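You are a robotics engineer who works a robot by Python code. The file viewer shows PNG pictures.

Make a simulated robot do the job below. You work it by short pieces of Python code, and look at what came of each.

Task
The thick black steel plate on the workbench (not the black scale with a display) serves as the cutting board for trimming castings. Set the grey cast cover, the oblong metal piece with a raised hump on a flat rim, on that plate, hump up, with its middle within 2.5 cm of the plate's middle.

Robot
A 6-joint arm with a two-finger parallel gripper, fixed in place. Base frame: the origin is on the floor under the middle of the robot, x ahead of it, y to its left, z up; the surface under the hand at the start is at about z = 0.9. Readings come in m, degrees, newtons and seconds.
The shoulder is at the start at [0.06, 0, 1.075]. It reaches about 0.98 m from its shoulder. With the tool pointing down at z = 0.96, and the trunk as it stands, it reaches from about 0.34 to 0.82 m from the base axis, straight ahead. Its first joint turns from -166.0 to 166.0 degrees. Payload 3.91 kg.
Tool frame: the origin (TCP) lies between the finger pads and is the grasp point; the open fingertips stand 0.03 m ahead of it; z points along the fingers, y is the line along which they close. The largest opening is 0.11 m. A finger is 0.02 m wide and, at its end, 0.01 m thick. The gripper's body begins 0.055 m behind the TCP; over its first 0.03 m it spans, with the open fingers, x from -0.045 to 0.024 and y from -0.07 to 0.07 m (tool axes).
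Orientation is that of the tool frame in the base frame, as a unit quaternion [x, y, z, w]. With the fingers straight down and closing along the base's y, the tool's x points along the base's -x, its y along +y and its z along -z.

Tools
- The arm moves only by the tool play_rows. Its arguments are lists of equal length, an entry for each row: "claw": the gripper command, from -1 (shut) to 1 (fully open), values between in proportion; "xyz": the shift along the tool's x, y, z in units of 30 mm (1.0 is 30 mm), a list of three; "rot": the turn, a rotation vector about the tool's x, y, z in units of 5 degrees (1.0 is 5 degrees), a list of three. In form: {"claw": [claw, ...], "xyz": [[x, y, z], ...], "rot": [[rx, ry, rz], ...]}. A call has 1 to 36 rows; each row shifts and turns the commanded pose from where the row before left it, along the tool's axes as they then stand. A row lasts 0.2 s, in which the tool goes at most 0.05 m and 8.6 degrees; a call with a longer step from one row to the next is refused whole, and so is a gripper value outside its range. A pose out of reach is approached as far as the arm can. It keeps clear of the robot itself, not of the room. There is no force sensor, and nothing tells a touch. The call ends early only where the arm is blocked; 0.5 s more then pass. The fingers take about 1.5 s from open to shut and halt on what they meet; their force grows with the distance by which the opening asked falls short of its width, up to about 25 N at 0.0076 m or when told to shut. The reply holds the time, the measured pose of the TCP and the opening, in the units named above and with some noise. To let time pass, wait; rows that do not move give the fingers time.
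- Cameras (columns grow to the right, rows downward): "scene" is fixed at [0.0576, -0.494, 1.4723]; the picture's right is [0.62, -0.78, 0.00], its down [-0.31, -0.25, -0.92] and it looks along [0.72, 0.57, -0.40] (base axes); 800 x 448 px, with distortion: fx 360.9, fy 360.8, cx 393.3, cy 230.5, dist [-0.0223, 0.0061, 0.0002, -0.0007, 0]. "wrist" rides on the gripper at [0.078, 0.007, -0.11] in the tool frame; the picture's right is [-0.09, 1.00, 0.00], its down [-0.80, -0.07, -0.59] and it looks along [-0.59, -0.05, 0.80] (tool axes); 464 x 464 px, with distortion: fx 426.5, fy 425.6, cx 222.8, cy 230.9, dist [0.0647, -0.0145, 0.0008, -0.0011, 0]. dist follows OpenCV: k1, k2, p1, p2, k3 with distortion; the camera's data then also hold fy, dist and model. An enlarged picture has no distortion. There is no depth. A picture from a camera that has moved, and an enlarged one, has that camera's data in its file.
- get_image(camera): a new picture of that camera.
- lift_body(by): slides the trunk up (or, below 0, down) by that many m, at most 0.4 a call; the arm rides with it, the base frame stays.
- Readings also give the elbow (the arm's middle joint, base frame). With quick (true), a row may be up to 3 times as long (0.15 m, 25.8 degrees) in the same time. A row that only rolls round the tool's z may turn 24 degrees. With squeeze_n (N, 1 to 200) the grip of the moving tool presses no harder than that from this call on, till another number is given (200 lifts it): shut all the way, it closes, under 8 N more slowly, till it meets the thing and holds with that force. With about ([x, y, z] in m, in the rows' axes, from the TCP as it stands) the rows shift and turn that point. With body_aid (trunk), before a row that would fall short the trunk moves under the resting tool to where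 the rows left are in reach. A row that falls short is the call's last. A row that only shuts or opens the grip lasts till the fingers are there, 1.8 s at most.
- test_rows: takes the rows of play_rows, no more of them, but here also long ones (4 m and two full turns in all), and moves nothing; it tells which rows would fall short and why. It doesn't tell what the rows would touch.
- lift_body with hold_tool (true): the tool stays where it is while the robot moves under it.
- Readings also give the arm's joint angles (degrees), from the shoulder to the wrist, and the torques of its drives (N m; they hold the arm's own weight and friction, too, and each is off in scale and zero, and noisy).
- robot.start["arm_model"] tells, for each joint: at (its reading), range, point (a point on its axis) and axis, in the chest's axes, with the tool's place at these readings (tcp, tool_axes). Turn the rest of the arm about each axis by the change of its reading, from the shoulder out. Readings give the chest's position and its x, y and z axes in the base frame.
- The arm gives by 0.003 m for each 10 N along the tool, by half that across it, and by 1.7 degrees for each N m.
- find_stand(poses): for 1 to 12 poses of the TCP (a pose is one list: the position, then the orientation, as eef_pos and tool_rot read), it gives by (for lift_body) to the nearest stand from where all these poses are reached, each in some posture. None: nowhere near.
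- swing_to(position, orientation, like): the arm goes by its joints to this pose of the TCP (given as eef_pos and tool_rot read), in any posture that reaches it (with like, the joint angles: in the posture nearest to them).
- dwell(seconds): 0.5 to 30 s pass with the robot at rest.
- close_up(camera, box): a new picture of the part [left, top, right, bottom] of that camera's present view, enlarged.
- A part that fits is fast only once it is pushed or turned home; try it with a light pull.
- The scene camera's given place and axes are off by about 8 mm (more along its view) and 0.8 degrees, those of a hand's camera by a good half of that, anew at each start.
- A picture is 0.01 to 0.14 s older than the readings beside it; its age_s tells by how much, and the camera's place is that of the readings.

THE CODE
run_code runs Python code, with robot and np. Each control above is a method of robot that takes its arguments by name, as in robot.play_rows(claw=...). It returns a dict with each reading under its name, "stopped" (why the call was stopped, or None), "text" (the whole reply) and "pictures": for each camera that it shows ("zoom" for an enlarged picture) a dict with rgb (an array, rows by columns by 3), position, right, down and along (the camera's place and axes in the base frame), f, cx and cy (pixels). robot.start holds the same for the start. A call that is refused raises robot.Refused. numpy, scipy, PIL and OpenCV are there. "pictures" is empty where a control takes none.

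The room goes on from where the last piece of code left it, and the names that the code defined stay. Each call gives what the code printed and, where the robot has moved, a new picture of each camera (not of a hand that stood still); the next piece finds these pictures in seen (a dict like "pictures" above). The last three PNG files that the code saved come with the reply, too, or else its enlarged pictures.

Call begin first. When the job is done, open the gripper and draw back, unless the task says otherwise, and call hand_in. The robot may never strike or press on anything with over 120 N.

Request:
begin()

```text
The code runs in /workdir/runs/start0.
t: 0.0
eef_pos: [0.3515, 0.3667, 1.1503]
tool_rot: [-0.001, 1.0, 0.0, 0.0]
opening: 0.11
joint angles: [-51.5, 10.7, 0.0, 101.7, 0.0, 67.6, 51.5]
joint torques: [-0.45, -13.47, 0.81, -8.73, 0.14, -0.05, -0.27]
elbow: [0.1274, 0.0858, 1.4607]
trunk travel left (down, up): [-0.5, 0.11]
chest position: [0.0008, -0.0006, 1.0742]
chest axes: [[1.0, -0.0003, 0.0], [0.0003, 1.0, -0.0001], [0.0001, 0.0001, 1.0]]
at 0 s; pictures: scene, wrist
```

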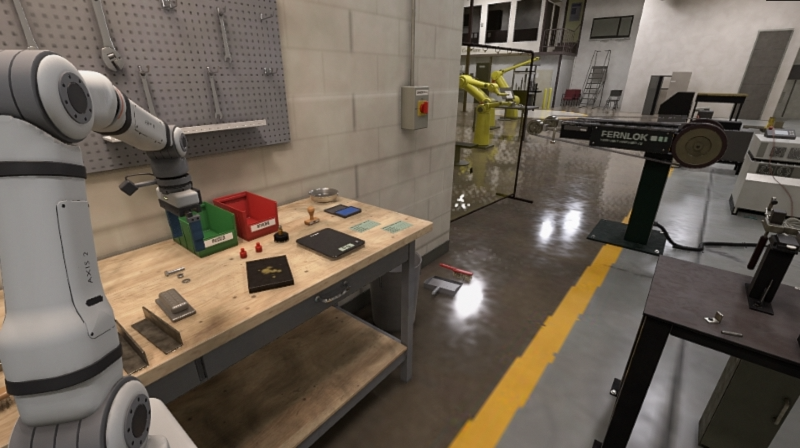

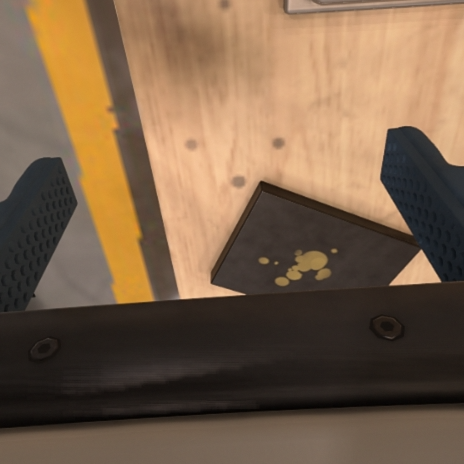

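```python
print(robot.start.keys())
for k,v in robot.start['pictures'].items():
    print(k,{a:b for a,b in v.items() if a!='rgb'})
print(robot.start['arm_model'])
r=robot.close_up(camera='scene',box=[100,250,260,380])
r=robot.close_up(camera='scene',box=[220,210,380,310])
r=robot.close_up(camera='scene',box=[90,160,450,400])
```

```text
dict_keys(['stopped', 'text', 't', 'eef_pos', 'tool_rot', 'opening', 'joint angles', 'joint torques', 'elbow', 'trunk travel left (down, up)', 'chest position', 'chest axes', 'pictures', 'arm_model'])
scene {'position': array([ 0.0576, -0.494 ,  1.4723]), 'right': array([ 0.6237, -0.7817,  0.    ]), 'down': array([-0.3104, -0.2477, -0.9178]), 'along': array([ 0.7174,  0.5724, -0.3972]), 'f': 360.9, 'cx': 393.3, 'cy': 230.5, 'fy': 360.8, 'dist': array([-0.0223,  0.0061,  0.0002, -0.0007,  0.    ]), 'model': 'radial', 'age_s': 0.097}
wrist {'position': array([0.2725, 0.3734, 1.2596]), 'right': array([8.740e-02, 9.962e-01, 1.000e-04]), 'down': array([ 0.8007, -0.0704,  0.5949]), 'along': array([ 0.5927, -0.0519, -0.8037]), 'f': 426.5, 'cx': 222.8, 'cy': 230.9, 'fy': 425.6, 'dist': array([ 0.0647, -0.0145,  0.0008, -0.0011,  0.    ]), 'model': 'radial', 'age_s': 0.04}
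{'at': [-51.48, 10.69, 0.0, 101.72, 0.0, 67.59, 51.49], 'range': [[-164.0, 164.0], [-84.0, 118.0], [0.0, 0.0], [2.0, 147.0], [-164.0, 164.0], [-115.0, 115.0], [-172.0, 172.0]], 'point': [[0.06, -0.0001, -0.1598], [0.0599, -0.0001, 0.0002], [0.0738, 0.0173, 0.1181], [0.1293, 0.087, 0.3862], [0.2064, 0.1839, 0.376], [0.3513, 0.3659, 0.2801], [0.3513, 0.3659, 0.2101]], 'axis': [[0.0, 0.0001, -1.0], [-0.7824, 0.6228, 0.0], [0.0, 0.0, 0.0], [-0.7824, 0.6228, 0.0], [0.5757, 0.7233, -0.3812], [-0.7824, 0.6228, 0.0], [0.0, 0.0, -1.0]], 'slides': [False, False, False, False, False, False, False], 'tcp': [0.3513, 0.3659, 0.0751], 'tool_axes': [[-1.0, 0.0001, 0.0], [0.0001, 1.0, 0.0], [0.0, 0.0, -1.0]]}
at 0 s; pictures: 002_zoom.png, 003_zoom.png, 004_zoom.png
```

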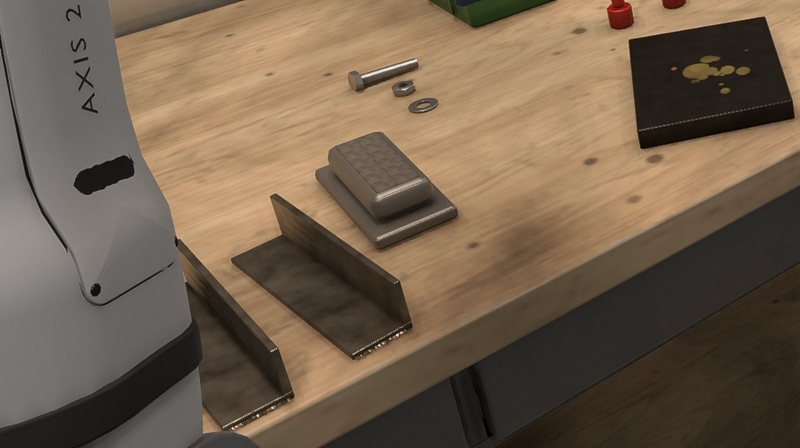

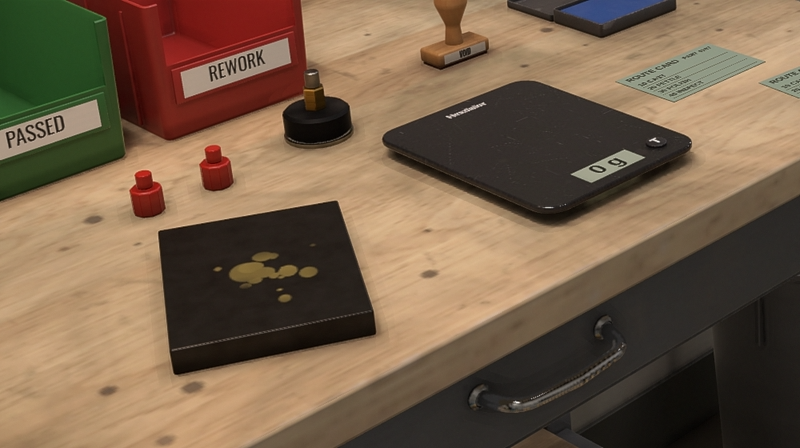

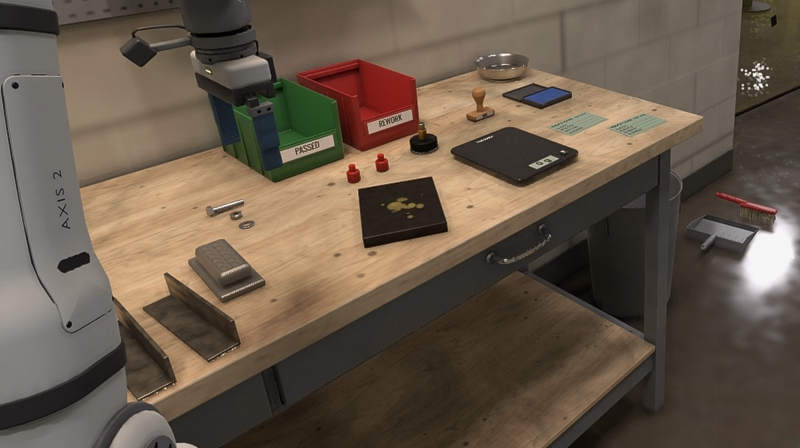

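```python
import cv2
from scipy.spatial.transform import Rotation as Rot
from PIL import Image
def ray(p,u,v):
    f=p['f'];fy=p.get('fy',f)
    if p.get('dist') is not None and np.any(p['dist']):
        K=np.array([[f,0,p['cx']],[0,fy,p['cy']],[0,0,1]])
        x,y=cv2.undistortPoints(np.array([[[u,v]]],float),K,np.array(p['dist']))[0,0]
    else:
        x=(u-p['cx'])/f;y=(v-p['cy'])/fy
    d=np.array(p['along'])+x*np.array(p['right'])+y*np.array(p['down'])
    return np.array(p['position']),d/np.linalg.norm(d)
def onz(p,u,v,z):
    o,d=ray(p,u,v);return o+d*(z-o[2])/d[2]
def proj(p,X):
    X=np.array(X,float)-p['position']
    c=np.array([X@p['right'],X@p['down'],X@p['along']])
    K=np.array([[p['f'],0,p['cx']],[0,p.get('fy',p['f']),p['cy']],[0,0,1]])
    d=p.get('dist'); d=np.zeros(5) if d is None else np.array(d)
    return cv2.projectPoints(c[None],np.zeros(3),np.zeros(3),K,d)[0][0,0]
S=robot.start['pictures']['scene'];W=robot.start['pictures']['wrist']
zc=robot.close_up(camera='scene',box=[100,250,260,380])['pictures']['zoom']
zp=robot.close_up(camera='scene',box=[220,210,380,310])['pictures']['zoom']
print({a:b for a,b in zc.items() if a!='rgb'})
for uv in [(316,176),(379,250),(458,216)]: print('cover',onz(zc,*uv,0.9))
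for uv in [(174,374),(376,334)]: print('plate bottom',onz(zp,*uv,0.9))
for uv in [(171,350),(374,311),(336,201),(159,230)]: print('plate top',onz(zp,*uv,0.915))
for uv in [(262,181),(211,272),(420,240)]: print('plate w',onz(W,*uv,0.9))
for uv in [(287,12)]: print('cover w',onz(W,*uv,0.9))
```

```text
{'position': array([ 0.0576, -0.494 ,  1.4723]), 'right': array([ 0.6237, -0.7817,  0.    ]), 'down': array([-0.3104, -0.2477, -0.9178]), 'along': array([ 0.7174,  0.5724, -0.3972]), 'f': 1225.3, 'cx': 1130.9, 'cy': -66.4, 'age_s': 0.097}
cover [0.29609964 0.5376181  0.9       ]
cover [0.2872765  0.39768563 0.9       ]
cover [0.34278904 0.3940698  0.9       ]
plate bottom [0.48134243 0.36890524 0.9       ]
plate bottom [0.59140232 0.30732912 0.9       ]
plate top [0.48416548 0.37270027 0.915     ]
plate top [0.59438489 0.3107554  0.915     ]
plate top [0.67559734 0.46365333 0.915     ]
plate top [0.56719756 0.52584978 0.915     ]
plate w [0.48122078 0.39309649 0.9       ]
plate w [0.59414408 0.3318563  0.9       ]
plate w [0.56767635 0.55612487 0.9       ]
cover w [0.33760574 0.41625454 0.9       ]
at 0 s; pictures: 005_zoom.png, 006_zoom.png
```

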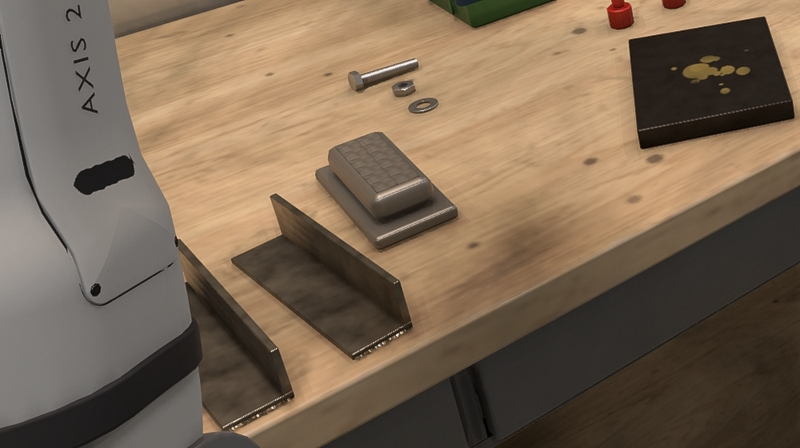

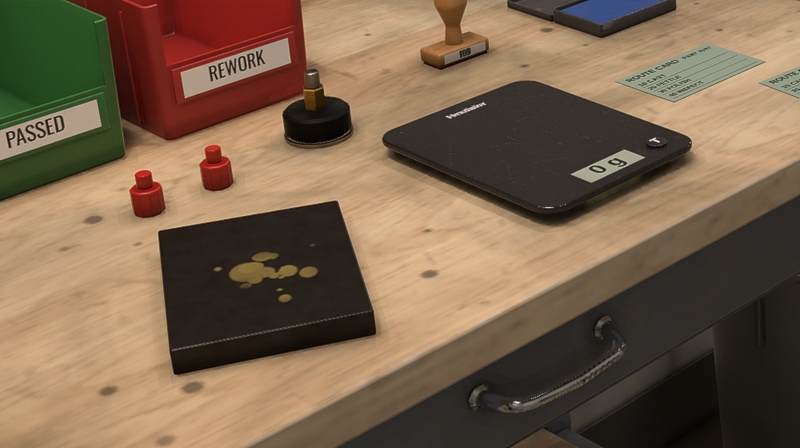

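```python
state={'r':robot.start}
def cur():
    r=state['r'];return np.array(r['eef_pos']),Rot.from_quat(r['tool_rot'])
def down(yaw):
    # yaw: direction of tool x in base (deg)
    a=np.radians(yaw);x=np.array([np.cos(a),np.sin(a),0]);z=np.array([0,0,-1.]);y=np.cross(z,x)
    return Rot.from_matrix(np.c_[x,y,z])
def rows_to(p,R,claw,step=0.03,astep=6,p0=None,R0=None):
    if p0 is None: p0,R0=cur()
    p=np.array(p,float)
    rv=(R0.inv()*R).as_rotvec()
    n=int(max(1,np.ceil(np.linalg.norm(p-p0)/step),np.ceil(np.degrees(np.linalg.norm(rv))/astep)))
    xyz=[];rot=[]
    for i in range(n):
        Ri=R0*Rot.from_rotvec(rv*i/n)
        xyz.append((Ri.inv().apply((p-p0)/n)/0.03).tolist());rot.append((np.degrees(rv/n)/5).tolist())
    return dict(claw=[claw]*n,xyz=xyz,rot=rot)
def show(r):
    print('t',r['t'],'pos',r['eef_pos'],'rot',r['tool_rot'],'open',r['opening'],'stopped',r['stopped'],'\n J',r['joint angles'],'\n T',r['joint torques'],'elbow',r['elbow'])
def go(p,R,claw,step=0.03,astep=6,**k):
    rows=rows_to(p,R,claw,step,astep)
    r=robot.play_rows(**rows,**k);state['r']=r;show(r);return r
rows=rows_to([0.32,0.34,1.10],down(-90),1)
print(robot.test_rows(**rows)['text'])
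r=go([0.32,0.34,1.10],down(-90),1)
```

```text
every row is in reach
t 3.4 pos [0.3198, 0.3388, 1.0992] rot [-0.707, 0.707, 0.001, 0.001] open 0.11 stopped None 
 J [-52.6, 7.9, 0.0, 113.8, 0.1, 58.3, -37.3] 
 T [-0.67, -12.54, 0.84, -8.41, 0.04, -0.16, -0.29] elbow [0.1174, 0.0717, 1.4672]
at 3 s; pictures: scene, wrist
```

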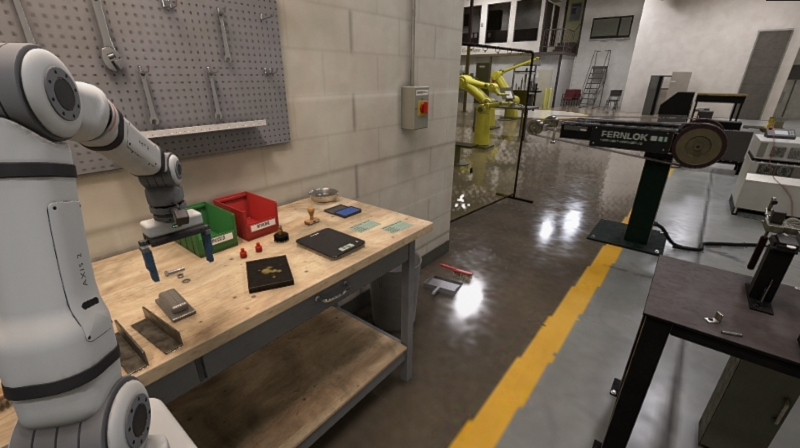

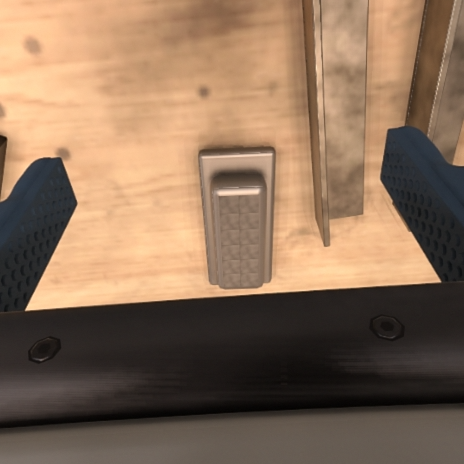

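```python
A=robot.close_up(camera='wrist',box=[150,130,330,310])['pictures']['zoom']
WA=seen['wrist']
r=go([0.32,0.46,1.08],down(-90),1)
B=robot.close_up(camera='wrist',box=[110,0,350,240])['pictures']['zoom']
print(A['rgb'].shape,B['rgb'].shape)
```

```text
t 4.9 pos [0.3187, 0.4597, 1.0801] rot [-0.706, 0.709, -0.001, -0.001] open 0.11 stopped None 
 J [-60.7, 22.1, 0.0, 96.8, -0.1, 61.3, -29.0] 
 T [0.13, -17.2, 0.98, -8.39, 0.23, -0.14, -0.32] elbow [0.1488, 0.1597, 1.4327]
(464, 464, 3) (464, 464, 3)
at 5 s; pictures: scene, wrist, 010_zoom.png, 012_zoom.png
```

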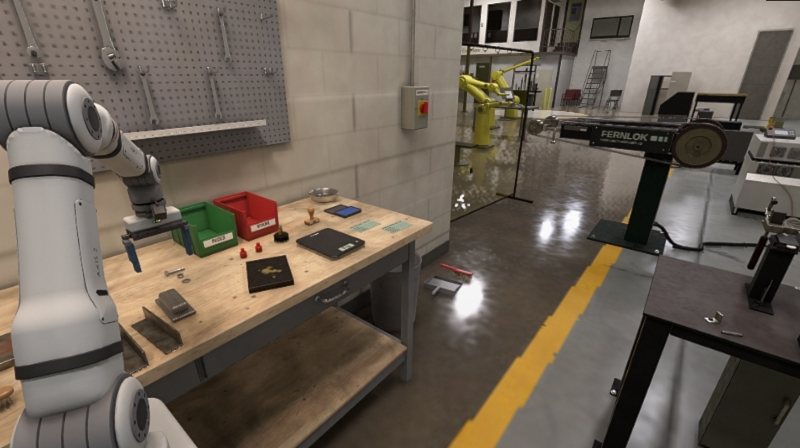

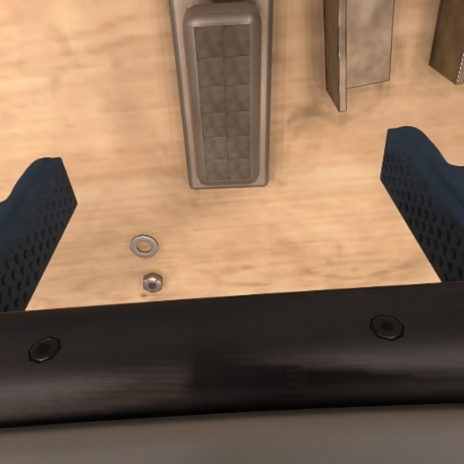

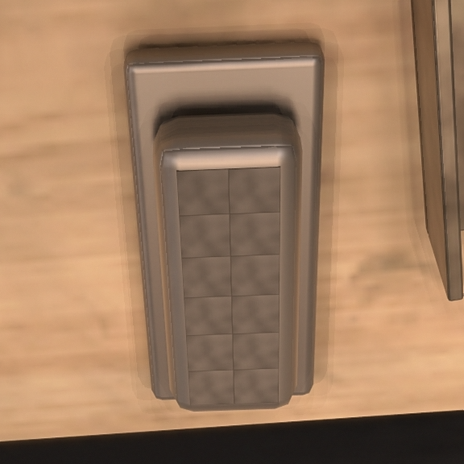

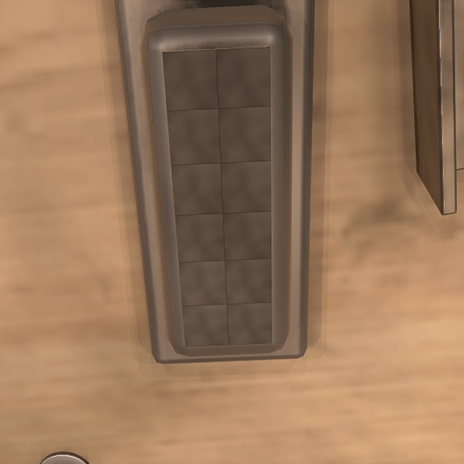

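```python
def tri(*obs):
    M=np.zeros((3,3));b=np.zeros(3);rs=[]
    for p,u,v in obs:
        o,d=ray(p,u,v);P=np.eye(3)-np.outer(d,d);M+=P;b+=P@o;rs.append((o,P))
    X=np.linalg.solve(M,b)
    return X.round(4),[round(np.linalg.norm(P@(X-o)),4) for o,P in rs]
for a,b in [((176.5,170),(162,52)),((280,167),(270.5,47)),((190,404),(185,346)),((278,402),(272,344)),((229,168.5),(216,49)),((231,256),(220,163))]:
    print(tri((A,*a),(B,*b)))
print('angle top far', tri((A,450,300),(B,443,214)))
print('angle', tri((WA,325,246),(seen['wrist'],340,111)),tri((WA,363,214),(seen['wrist'],390,81)))
for z in [0.9,0.908]:
    print(z,[onz(A,*uv,z).round(4) for uv in [(126,48),(323,43),(126,67),(323,60),(154,398),(312,393)]],[onz(B,*uv,z).round(4) for uv in [(156,363),(306,358)]])
```

```text
(array([0.3309, 0.43  , 0.9364]), [np.float64(0.0001), np.float64(0.0001)])
(array([0.3007, 0.4316, 0.9367]), [np.float64(0.0004), np.float64(0.0004)])
(array([0.3358, 0.5265, 0.9331]), [np.float64(0.0001), np.float64(0.0001)])
(array([0.3053, 0.5291, 0.9323]), [np.float64(0.0002), np.float64(0.0002)])
(array([0.3157, 0.4306, 0.9369]), [np.float64(0.0001), np.float64(0.0001)])
(array([0.3174, 0.4627, 0.9358]), [np.float64(0.0), np.float64(0.0)])
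angle top far (array([0.2497, 0.4843, 0.9383]), [np.float64(0.0004), np.float64(0.0004)])
angle (array([0.2495, 0.4838, 0.9383]), [np.float64(0.0005), np.float64(0.0005)]) (array([0.2097, 0.4817, 0.9011]), [np.float64(0.0008), np.float64(0.0008)])
0.9 [array([0.3446, 0.4077, 0.9   ]), array([0.2848, 0.4115, 0.9   ]), array([0.3454, 0.414 , 0.9   ]), array([0.2849, 0.4171, 0.9   ]), array([0.352 , 0.5538, 0.9   ]), array([0.2915, 0.5567, 0.9   ])] [array([0.3517, 0.5518, 0.9   ]), array([0.2911, 0.5552, 0.9   ])]
0.908 [array([0.3438, 0.4039, 0.908 ]), array([0.2855, 0.4076, 0.908 ]), array([0.3445, 0.4101, 0.908 ]), array([0.2856, 0.4131, 0.908 ]), array([0.351 , 0.5463, 0.908 ]), array([0.2921, 0.5491, 0.908 ])] [array([0.3506, 0.5471, 0.908 ]), array([0.2916, 0.5504, 0.908 ])]
at 5 s; pictures: none, as the robot has not moved
```

```python
r=go([0.56,0.30,1.12],down(-90),1)
P1=robot.get_image(camera='wrist')['pictures']['wrist']
P1z=robot.close_up(camera='wrist',box=[70,40,370,340])['pictures']['zoom']
r=go([0.60,0.36,1.12],down(-118),1)
P2=robot.get_image(camera='wrist')['pictures']['wrist']
P2z=robot.close_up(camera='wrist',box=[70,0,370,300])['pictures']['zoom']
```

```text
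t 7.3 pos [0.5625, 0.3028, 1.1181] rot [-0.706, 0.708, 0.001, -0.002] open 0.11 stopped None 
 J [-31.0, 28.4, 0.0, 80.6, 0.1, 71.2, -58.8] 
 T [-0.69, -19.92, 0.83, -8.79, 0.06, -0.14, -0.22] elbow [0.249, 0.1177, 1.4094]
t 8.7 pos [0.5986, 0.3588, 1.1206] rot [-0.516, 0.857, -0.002, 0.0] open 0.11 stopped None 
 J [-33.7, 38.3, 0.0, 63.7, -0.1, 78.1, -28.3] 
 T [-0.27, -22.91, 0.91, -8.68, 0.21, -0.15, -0.32] elbow [0.2935, 0.1506, 1.3671]
at 9 s; pictures: scene, wrist, 016_zoom.png, 019_zoom.png
```

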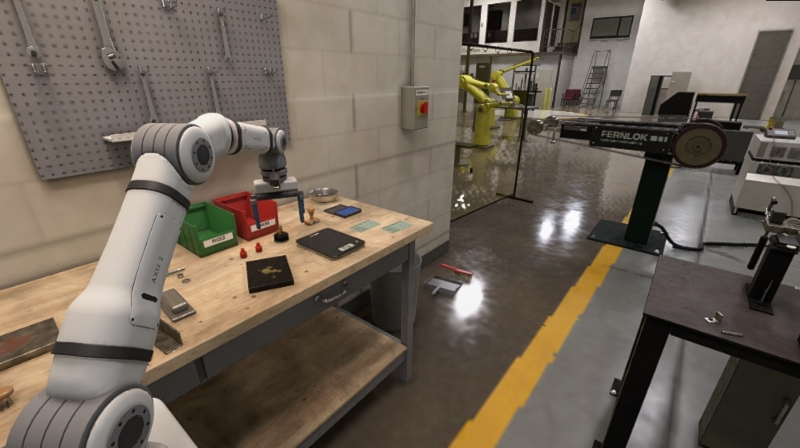

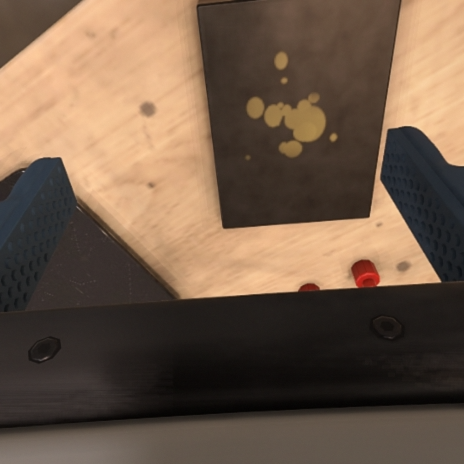

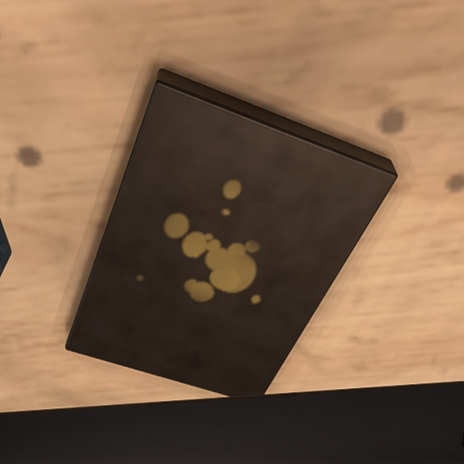

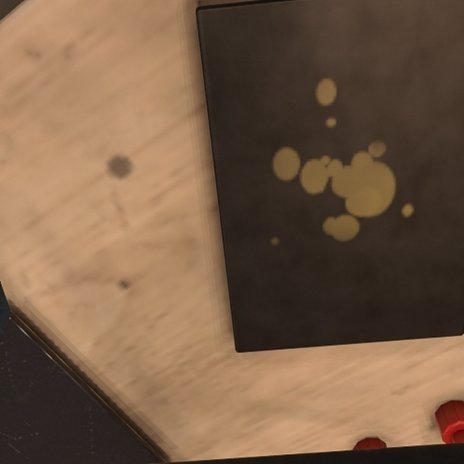

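```python
for a,b in [((232,189),(326,92)),((226,212),(331,122)),((256,299),(407.5,210.5)),((140,278),(275,241)),((176,225),(286,163)),((66,348),(236,351)),((156,83),(197,10))]:
    print(tri((P1z,*a),(P2z,*b)))
for z in [0.915,0.92]:
    c=[onz(P1z,*uv,z) for uv in [(156,83),(398,177),(66,348)]]+[onz(P2,370,217,z)]
    print(z,np.round(c,4),np.mean(c,0))
print(onz(P1z,160,69,0.9),onz(P1z,392,161,0.9))
r=robot.close_up(camera='scene',box=[0,290,160,420])
```

```text
(array([0.5682, 0.384 , 0.922 ]), [np.float64(0.0018), np.float64(0.0018)])
(array([0.5726, 0.3967, 0.9229]), [np.float64(0.0018), np.float64(0.0018)])
(array([0.5612, 0.4567, 0.9208]), [np.float64(0.0018), np.float64(0.0018)])
(array([0.6253, 0.4348, 0.9217]), [np.float64(0.0018), np.float64(0.0018)])
(array([0.5998, 0.4023, 0.9223]), [np.float64(0.0019), np.float64(0.0019)])
(array([0.6809, 0.4843, 0.9189]), [np.float64(0.0015), np.float64(0.0015)])
(array([0.5976, 0.3254, 0.9239]), [np.float64(0.002), np.float64(0.002)])
0.915 [[0.601  0.3283 0.915 ]
 [0.4837 0.3887 0.915 ]
 [0.6842 0.4878 0.915 ]
 [0.5639 0.5479 0.915 ]] [0.58317656 0.4381744  0.915     ]
0.92 [[0.6003 0.3266 0.92  ]
 [0.4848 0.3861 0.92  ]
 [0.6821 0.4836 0.92  ]
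 [0.5638 0.5439 0.92  ]] [0.58272061 0.43506967 0.92      ]
[0.6001491  0.32649259 0.9       ] [0.483992   0.38665988 0.9       ]
at 9 s; pictures: 021_zoom.png
```

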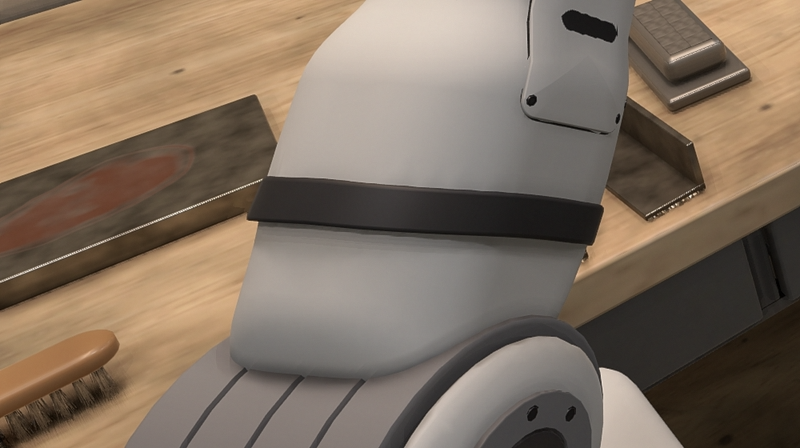

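```python
Rg=down(-92.9)
r=go([0.318,0.479,1.08],Rg,0.36)
r=go([0.318,0.479,0.99],Rg,0.36,step=0.02)
z=robot.close_up(camera='scene',box=[110,230,250,350])
```

```text
t 11.3 pos [0.3171, 0.4783, 1.0816] rot [-0.69, 0.724, 0.001, 0.003] open 0.0749 stopped None 
 J [-61.7, 24.0, 0.0, 93.9, 0.1, 61.8, -25.5] 
 T [-0.14, -18.06, 0.78, -8.73, 0.22, -0.02, -0.32] elbow [0.1548, 0.1711, 1.4248]
t 12.8 pos [0.3183, 0.4799, 0.9915] rot [-0.689, 0.725, 0.0, -0.002] open 0.0749 stopped None 
 J [-61.7, 30.4, 0.0, 98.8, 0.1, 50.9, -25.4] 
 T [0.05, -19.09, 0.98, -7.52, 0.21, -0.18, -0.32] elbow [0.1708, 0.2094, 1.3999]
at 13 s; pictures: scene, wrist, 024_zoom.png
```

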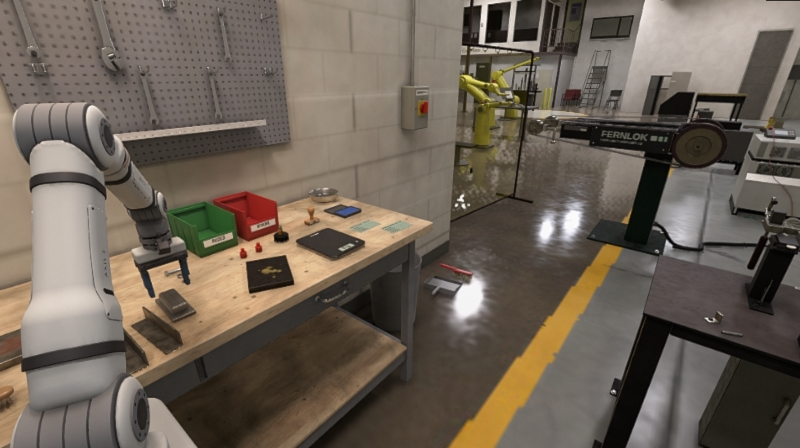

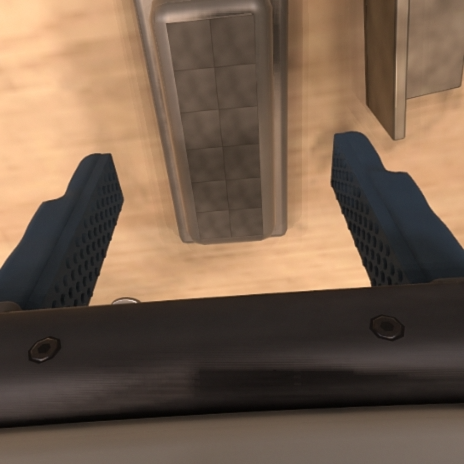

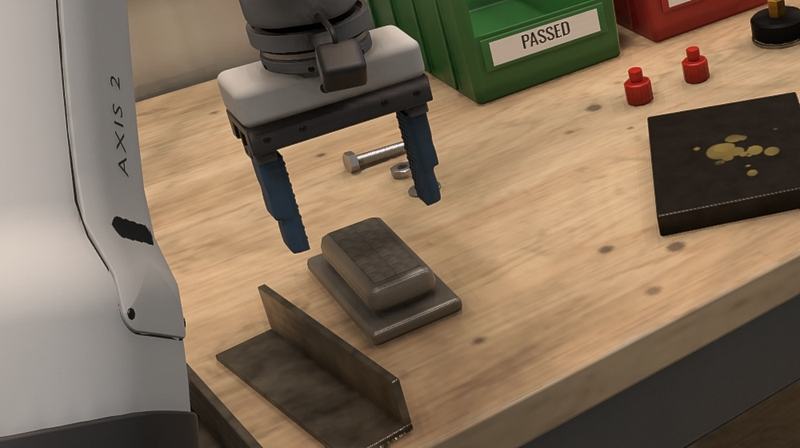

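```python
C=seen['wrist']
for a,b,c in [((176.5,170),(162,52),(166,24)),((280,167),(270.5,47),(254,14)),((190,404),(185,346),(201,239)),((278,402),(272,344),(263,235))]:
    print(tri((A,*a),(B,*b),(C,*c)), tri((B,*b),(C,*c)))
p,R=cur()
for s in (-1,1):
    for x in (0.01,-0.01):
        print(s,x,proj(C,p+R.apply([x,s*0.0375,0.03])))
```

```text
(array([0.3313, 0.4305, 0.9359]), [np.float64(0.0002), np.float64(0.0005), np.float64(0.0008)]) (array([0.33  , 0.4284, 0.9479]), [np.float64(0.0005), np.float64(0.0005)])
(array([0.3008, 0.4318, 0.9363]), [np.float64(0.0003), np.float64(0.0006), np.float64(0.0003)]) (array([0.2997, 0.4359, 0.914 ]), [np.float64(0.0004), np.float64(0.0004)])
(array([0.3359, 0.5266, 0.9339]), [np.float64(0.0007), np.float64(0.0005), np.float64(0.0011)]) (array([0.3347, 0.5207, 0.9436]), [np.float64(0.0001), np.float64(0.0001)])
(array([0.3054, 0.5293, 0.9328]), [np.float64(0.0005), np.float64(0.0006), np.float64(0.001)]) (array([0.3056, 0.5233, 0.9424]), [np.float64(0.0002), np.float64(0.0002)])
-1 0.01 [118.03480533 160.47982725]
-1 -0.01 [130.20279908 206.68276332]
1 0.01 [327.74477093 143.87680707]
1 -0.01 [324.52018085 192.44486987]
at 13 s; pictures: none, as the robot has not moved
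```

```python
r=go([0.3183,0.479,0.942],Rg,0.36,step=0.01)
z=robot.close_up(camera='scene',box=[120,250,240,340])
```

```text
t 14.3 pos [0.3199, 0.4784, 0.9406] rot [-0.689, 0.725, 0.001, -0.001] open 0.0749 stopped None 
 J [-61.5, 34.7, 0.0, 100.9, 0.1, 44.6, -25.6] 
 T [-0.76, -19.54, 0.87, -7.48, 0.11, 0.02, -0.24] elbow [0.1845, 0.2261, 1.3815]
at 14 s; pictures: scene, wrist, 027_zoom.png
```

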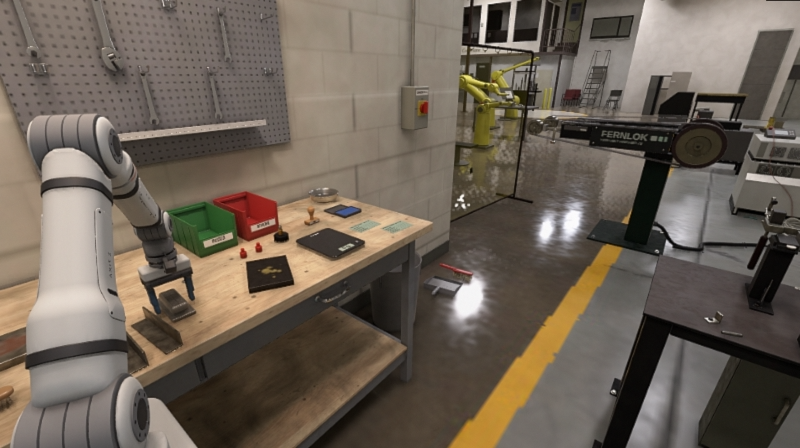

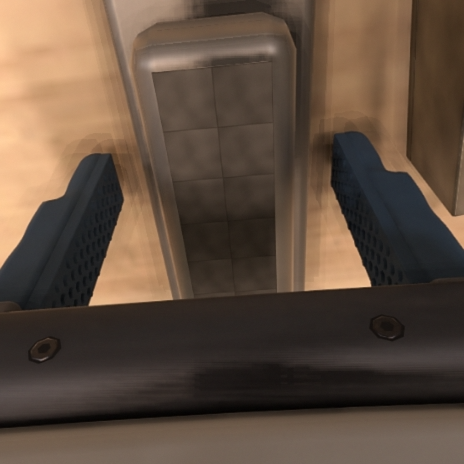

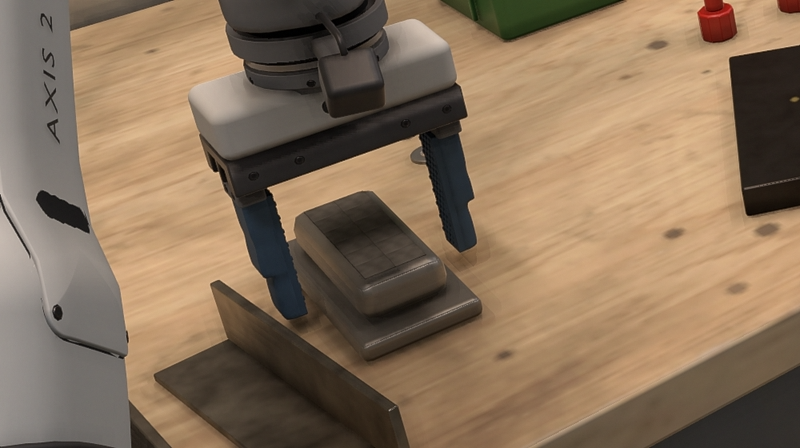

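```python
r=go([0.3185,0.479,0.9428],Rg,0.36,step=0.01)
r=robot.play_rows(claw=[-1,-1,-1],xyz=[[0,0,0]]*3,rot=[[0,0,0]]*3);state['r']=r;show(r)
z=robot.close_up(camera='scene',box=[120,250,240,340])
```

```text
t 14.8 pos [0.3162, 0.4779, 0.9427] rot [-0.688, 0.726, -0.001, 0.003] open 0.0749 stopped None 
 J [-61.8, 34.2, 0.0, 101.2, -0.2, 44.3, -25.2] 
 T [-0.28, -19.72, 0.87, -6.95, 0.06, -0.18, -0.25] elbow [0.1819, 0.2233, 1.3837]
t 16.1 pos [0.3162, 0.4779, 0.943] rot [-0.688, 0.726, -0.001, 0.003] open 0.0434 stopped None 
 J [-61.7, 34.1, 0.0, 101.2, -0.1, 44.3, -25.2] 
 T [-0.47, -19.28, 0.87, -7.55, -0.08, 0.11, -0.16] elbow [0.1819, 0.2233, 1.3837]
at 16 s; pictures: scene, wrist, 031_zoom.png
```

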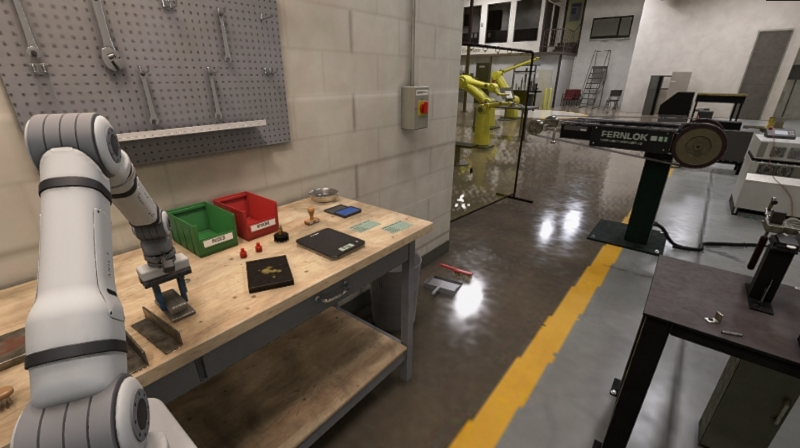

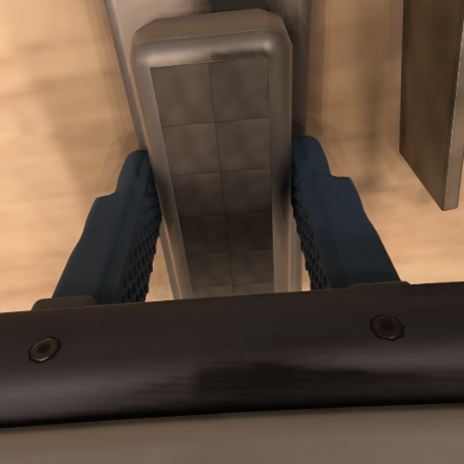

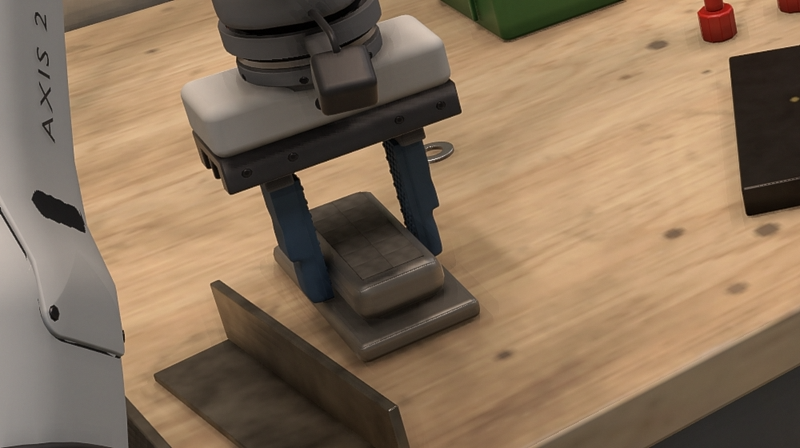

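```python
pg,Rg2=cur()
r=go(pg+[0,0,0.03],Rg2,-1,step=0.006)
z=robot.close_up(camera='scene',box=[120,240,240,330])
```

```text
t 17.7 pos [0.3174, 0.4796, 0.9716] rot [-0.688, 0.726, -0.001, 0.003] open 0.0434 stopped None 
 J [-61.7, 31.6, 0.0, 100.2, -0.1, 47.9, -25.2] 
 T [-0.31, -21.75, 0.89, -9.3, 0.19, 0.0, -0.33] elbow [0.1734, 0.2115, 1.3963]
at 18 s; pictures: scene, wrist, 034_zoom.png
```

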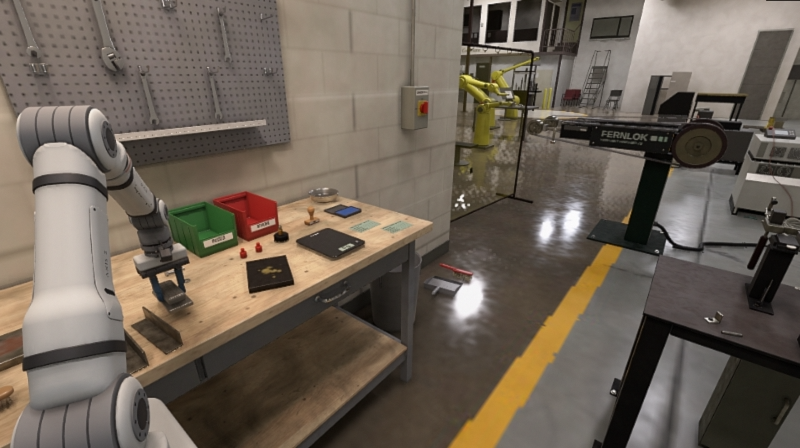

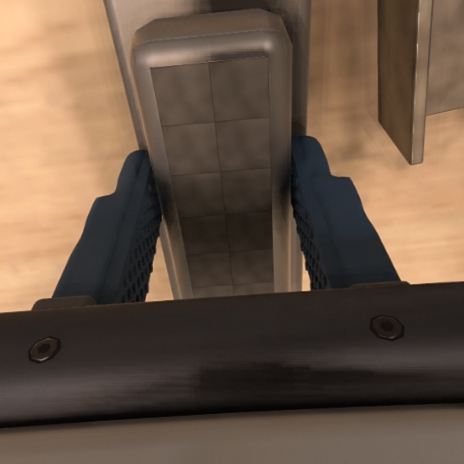

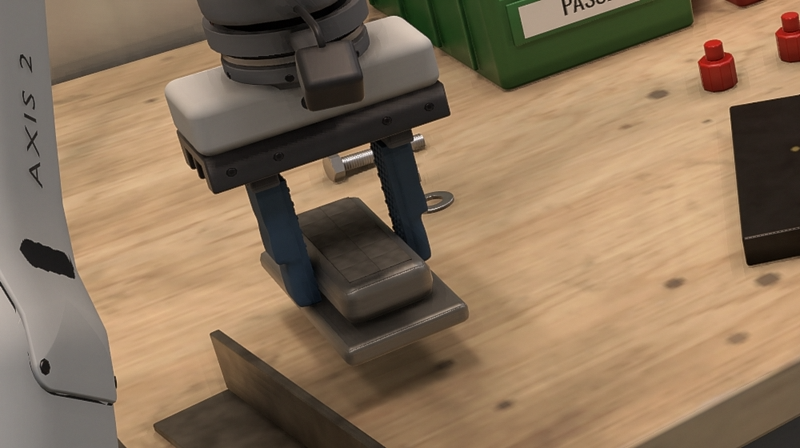

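```python
r=go([0.318,0.479,1.02],Rg,-1,step=0.012)
Rp=down(-117)
r=go([0.5825,0.434,1.02],Rp,-1,step=0.015,astep=3)
r=go([0.5825,0.434,0.98],Rp,-1,step=0.01)
z=robot.close_up(camera='scene',box=[210,215,330,305])
```

```text
t 19.2 pos [0.3173, 0.479, 1.02] rot [-0.689, 0.725, 0.0, -0.003] open 0.0434 stopped None 
 J [-61.6, 28.0, 0.0, 97.6, 0.1, 54.6, -25.5] 
 T [-0.61, -20.62, 0.72, -9.41, 0.1, -0.16, -0.25] elbow [0.1635, 0.1933, 1.4084]
t 23.9 pos [0.5835, 0.4323, 1.0223] rot [-0.523, 0.852, 0.001, 0.001] open 0.0434 stopped None 
 J [-39.5, 46.8, 0.0, 63.6, 0.2, 69.4, -23.7] 
 T [-0.27, -27.74, 0.9, -10.21, 0.13, -0.2, -0.29] elbow [0.3047, 0.2014, 1.3198]
t 25.3 pos [0.5834, 0.4343, 0.9801] rot [-0.523, 0.852, 0.002, 0.002] open 0.0434 stopped None 
 J [-39.7, 49.2, 0.0, 65.9, 0.3, 64.6, -23.5] 
 T [-0.35, -27.5, 0.84, -10.23, 0.19, 0.01, -0.28] elbow [0.3111, 0.2084, 1.3048]
at 25 s; pictures: scene, wrist, 039_zoom.png
```

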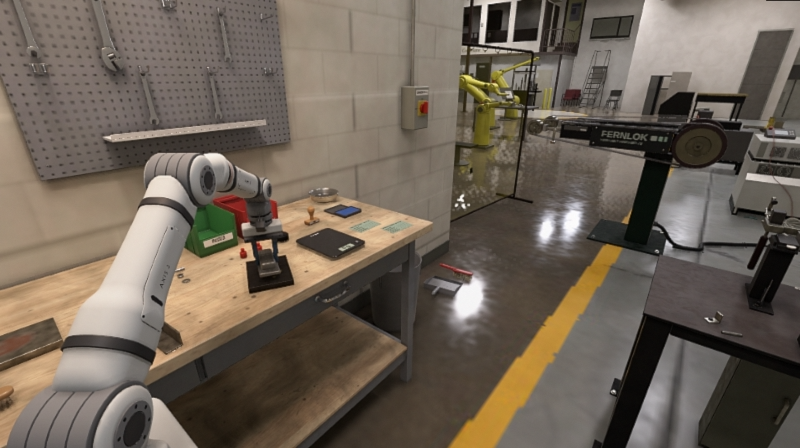

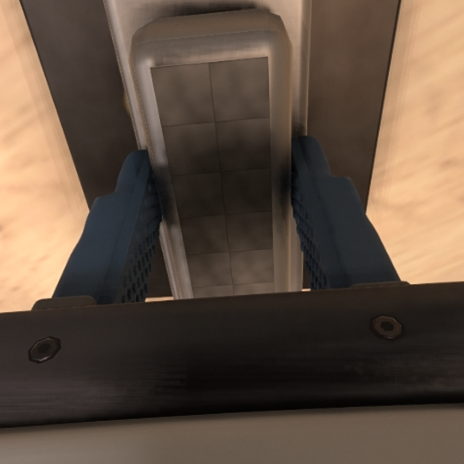

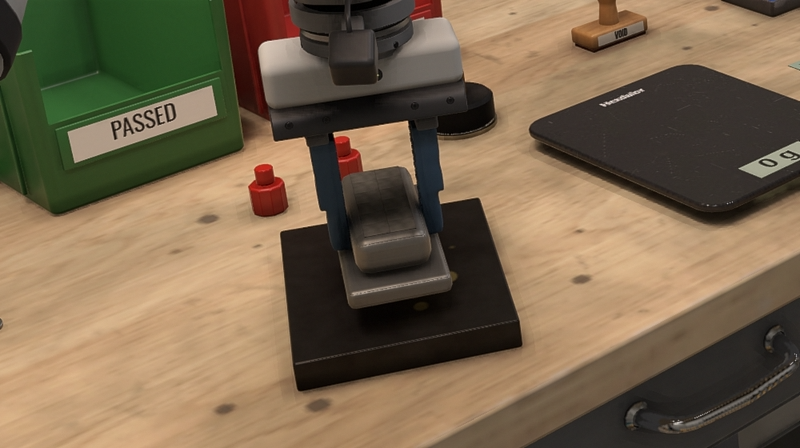

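```python
def dz(d,claw=-1,n=1):
    r=robot.play_rows(claw=[claw]*n,xyz=[[0,0,d/n/0.03]]*n,rot=[[0,0,0]]*n);state['r']=r
    print(r['eef_pos'],r['opening'],r['joint torques'],r['stopped']);return r
dz(0.012,n=3)
dz(0.003);dz(0.002);dz(0.002)
z=robot.close_up(camera='scene',box=[230,240,310,300])
```

```text
[0.5825, 0.435, 0.9671] 0.0434 [-0.18, -27.45, 0.78, -10.32, 0.15, -0.01, -0.33] None
[0.5824, 0.4362, 0.9625] 0.0434 [-0.47, -28.01, 0.8, -9.99, 0.13, 0.0, -0.25] None
[0.5826, 0.4363, 0.9622] 0.0434 [-0.6, -26.41, 1.03, -8.83, 0.1, -0.21, -0.26] None
[0.5822, 0.4363, 0.962] 0.0434 [0.0, -23.54, 0.85, -7.43, -0.11, -0.14, -0.23] None
at 28 s; pictures: scene, wrist, 045_zoom.png
```

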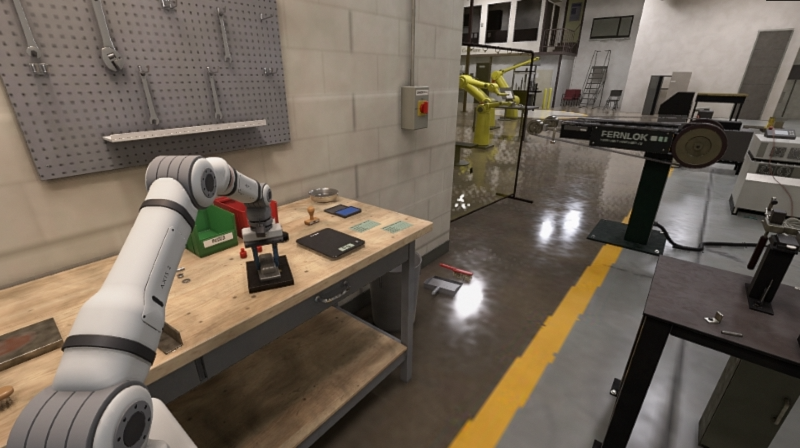

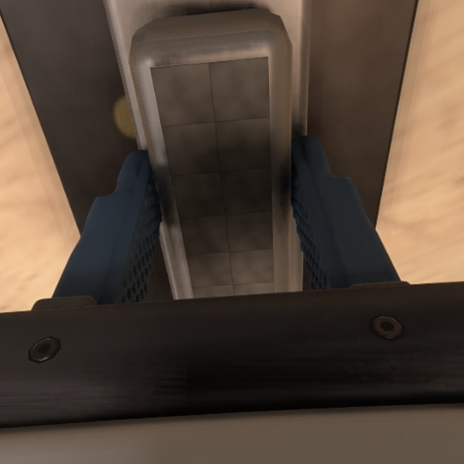

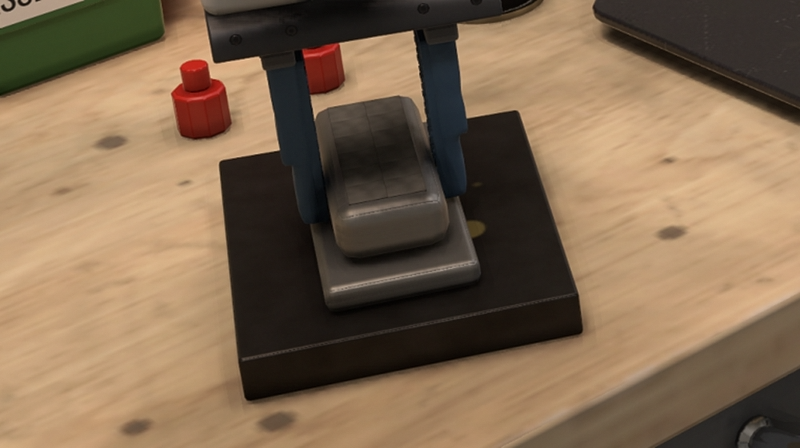

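```python
dz(0,claw=0.5,n=4)
dz(-0.03,claw=0.5,n=4)
r=go([0.5825,0.434,1.10],Rp,1,step=0.02)
r=go([0.535,0.34,1.13],Rp,1,step=0.03)
F=robot.get_image(camera='wrist')['pictures']['wrist']
Fz=robot.close_up(camera='wrist',box=[80,20,380,320])['pictures']['zoom']
z=robot.close_up(camera='scene',box=[230,240,310,300])
```

```text
[0.5823, 0.435, 0.961] 0.0827 [-0.35, -24.82, 0.83, -8.74, 0.16, -0.09, -0.29] None
[0.5825, 0.4344, 0.9905] 0.0827 [-0.45, -24.43, 1.0, -8.84, 0.13, -0.1, -0.3] None
t 32.7 pos [0.5812, 0.4345, 1.0995] rot [-0.523, 0.852, 0.0, -0.002] open 0.1094 stopped None 
 J [-39.8, 44.8, 0.0, 55.2, 0.0, 80.2, -23.3] 
 T [-0.34, -24.2, 0.85, -9.04, 0.13, -0.11, -0.27] elbow [0.2982, 0.1974, 1.3313]
t 33.9 pos [0.5355, 0.3407, 1.1291] rot [-0.523, 0.852, 0.0, -0.001] open 0.1094 stopped None 
 J [-35.6, 28.0, 0.0, 79.5, 0.0, 72.5, -27.6] 
 T [-0.42, -19.45, 0.87, -9.09, 0.03, 0.0, -0.25] elbow [0.2404, 0.1286, 1.4105]
at 34 s; pictures: scene, wrist, 052_zoom.png, 053_zoom.png
```

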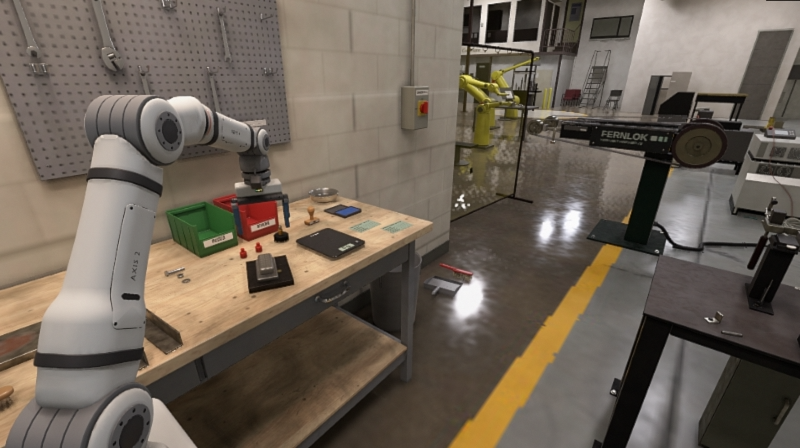

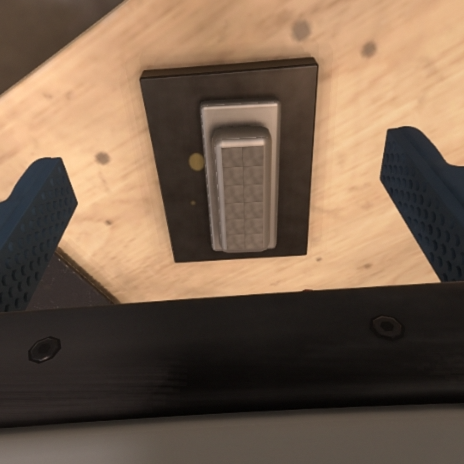

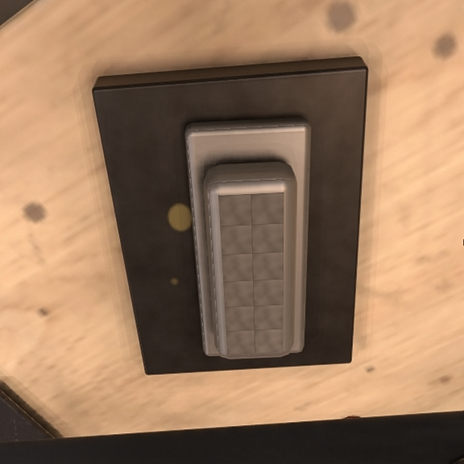

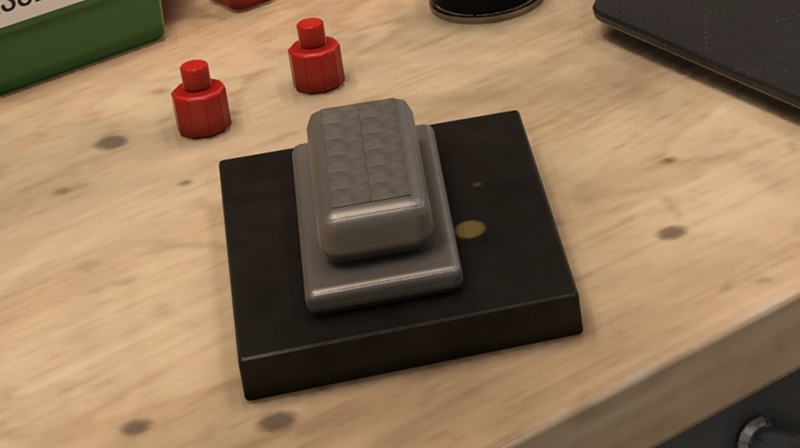

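```python
pl=np.array([onz(Fz,*uv,0.92) for uv in [(93,90),(368,69),(352,362),(146,374)]])
cv_=np.array([onz(Fz,*uv,0.9555) for uv in [(218,194.5),(284,193),(283,352),(227,353)]])
rim=np.array([onz(Fz,*uv,0.927) for uv in [(186,130),(310,123),(303,352),(204,356)]])
print(pl.round(4),pl.mean(0),cv_.mean(0),rim.mean(0),np.linalg.norm((pl.mean(0)-cv_.mean(0))[:2]),np.linalg.norm((pl.mean(0)-rim.mean(0))[:2]))
r=robot.dwell(seconds=15);state['r']=r
Fz2=robot.close_up(camera='wrist',box=[80,20,380,320])['pictures']['zoom']
z2=robot.close_up(camera='scene',box=[230,240,310,300])
```

```text
[[0.5971 0.3263 0.92  ]
 [0.4825 0.3862 0.92  ]
 [0.5644 0.5431 0.92  ]
 [0.6789 0.4833 0.92  ]] [0.58072586 0.4347253  0.92      ] [0.57599376 0.43787089 0.9555    ] [0.5766887 0.4389732 0.927    ] 0.005682211897698751 0.005860319566315493
at 49 s; pictures: scene, wrist, 056_zoom.png, 057_zoom.png
```

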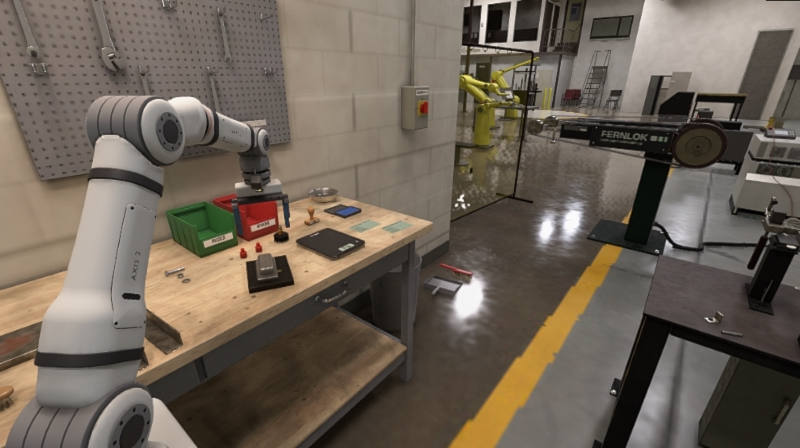

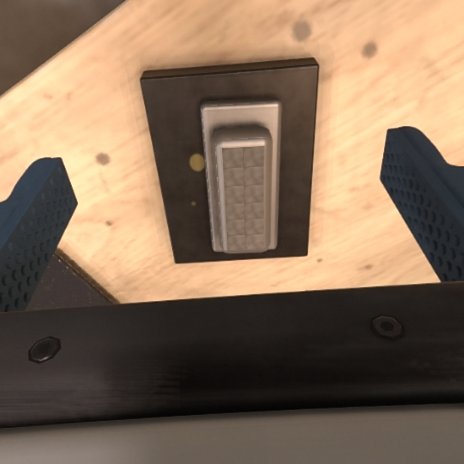

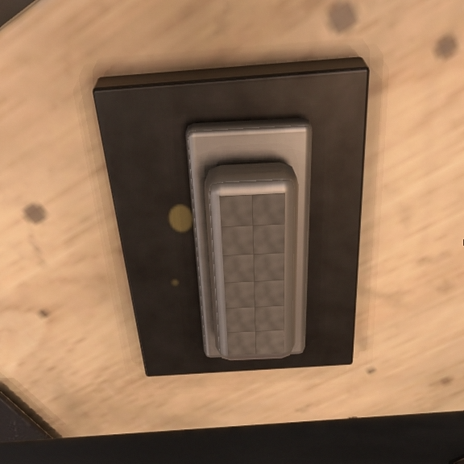

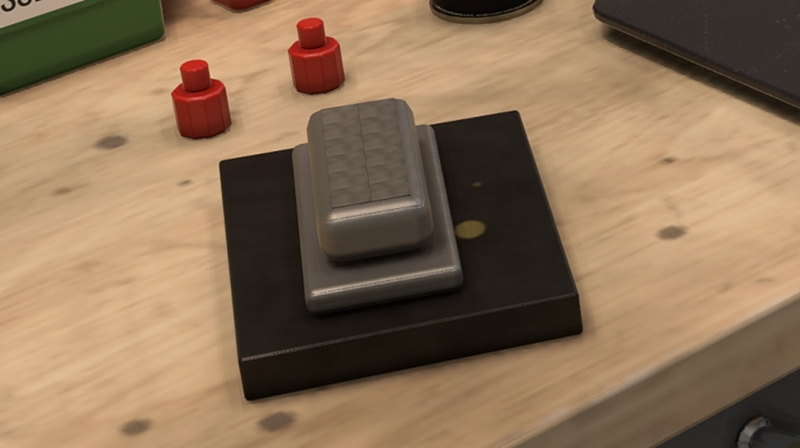

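Request:
hand_in()

```text
Handed in.
```

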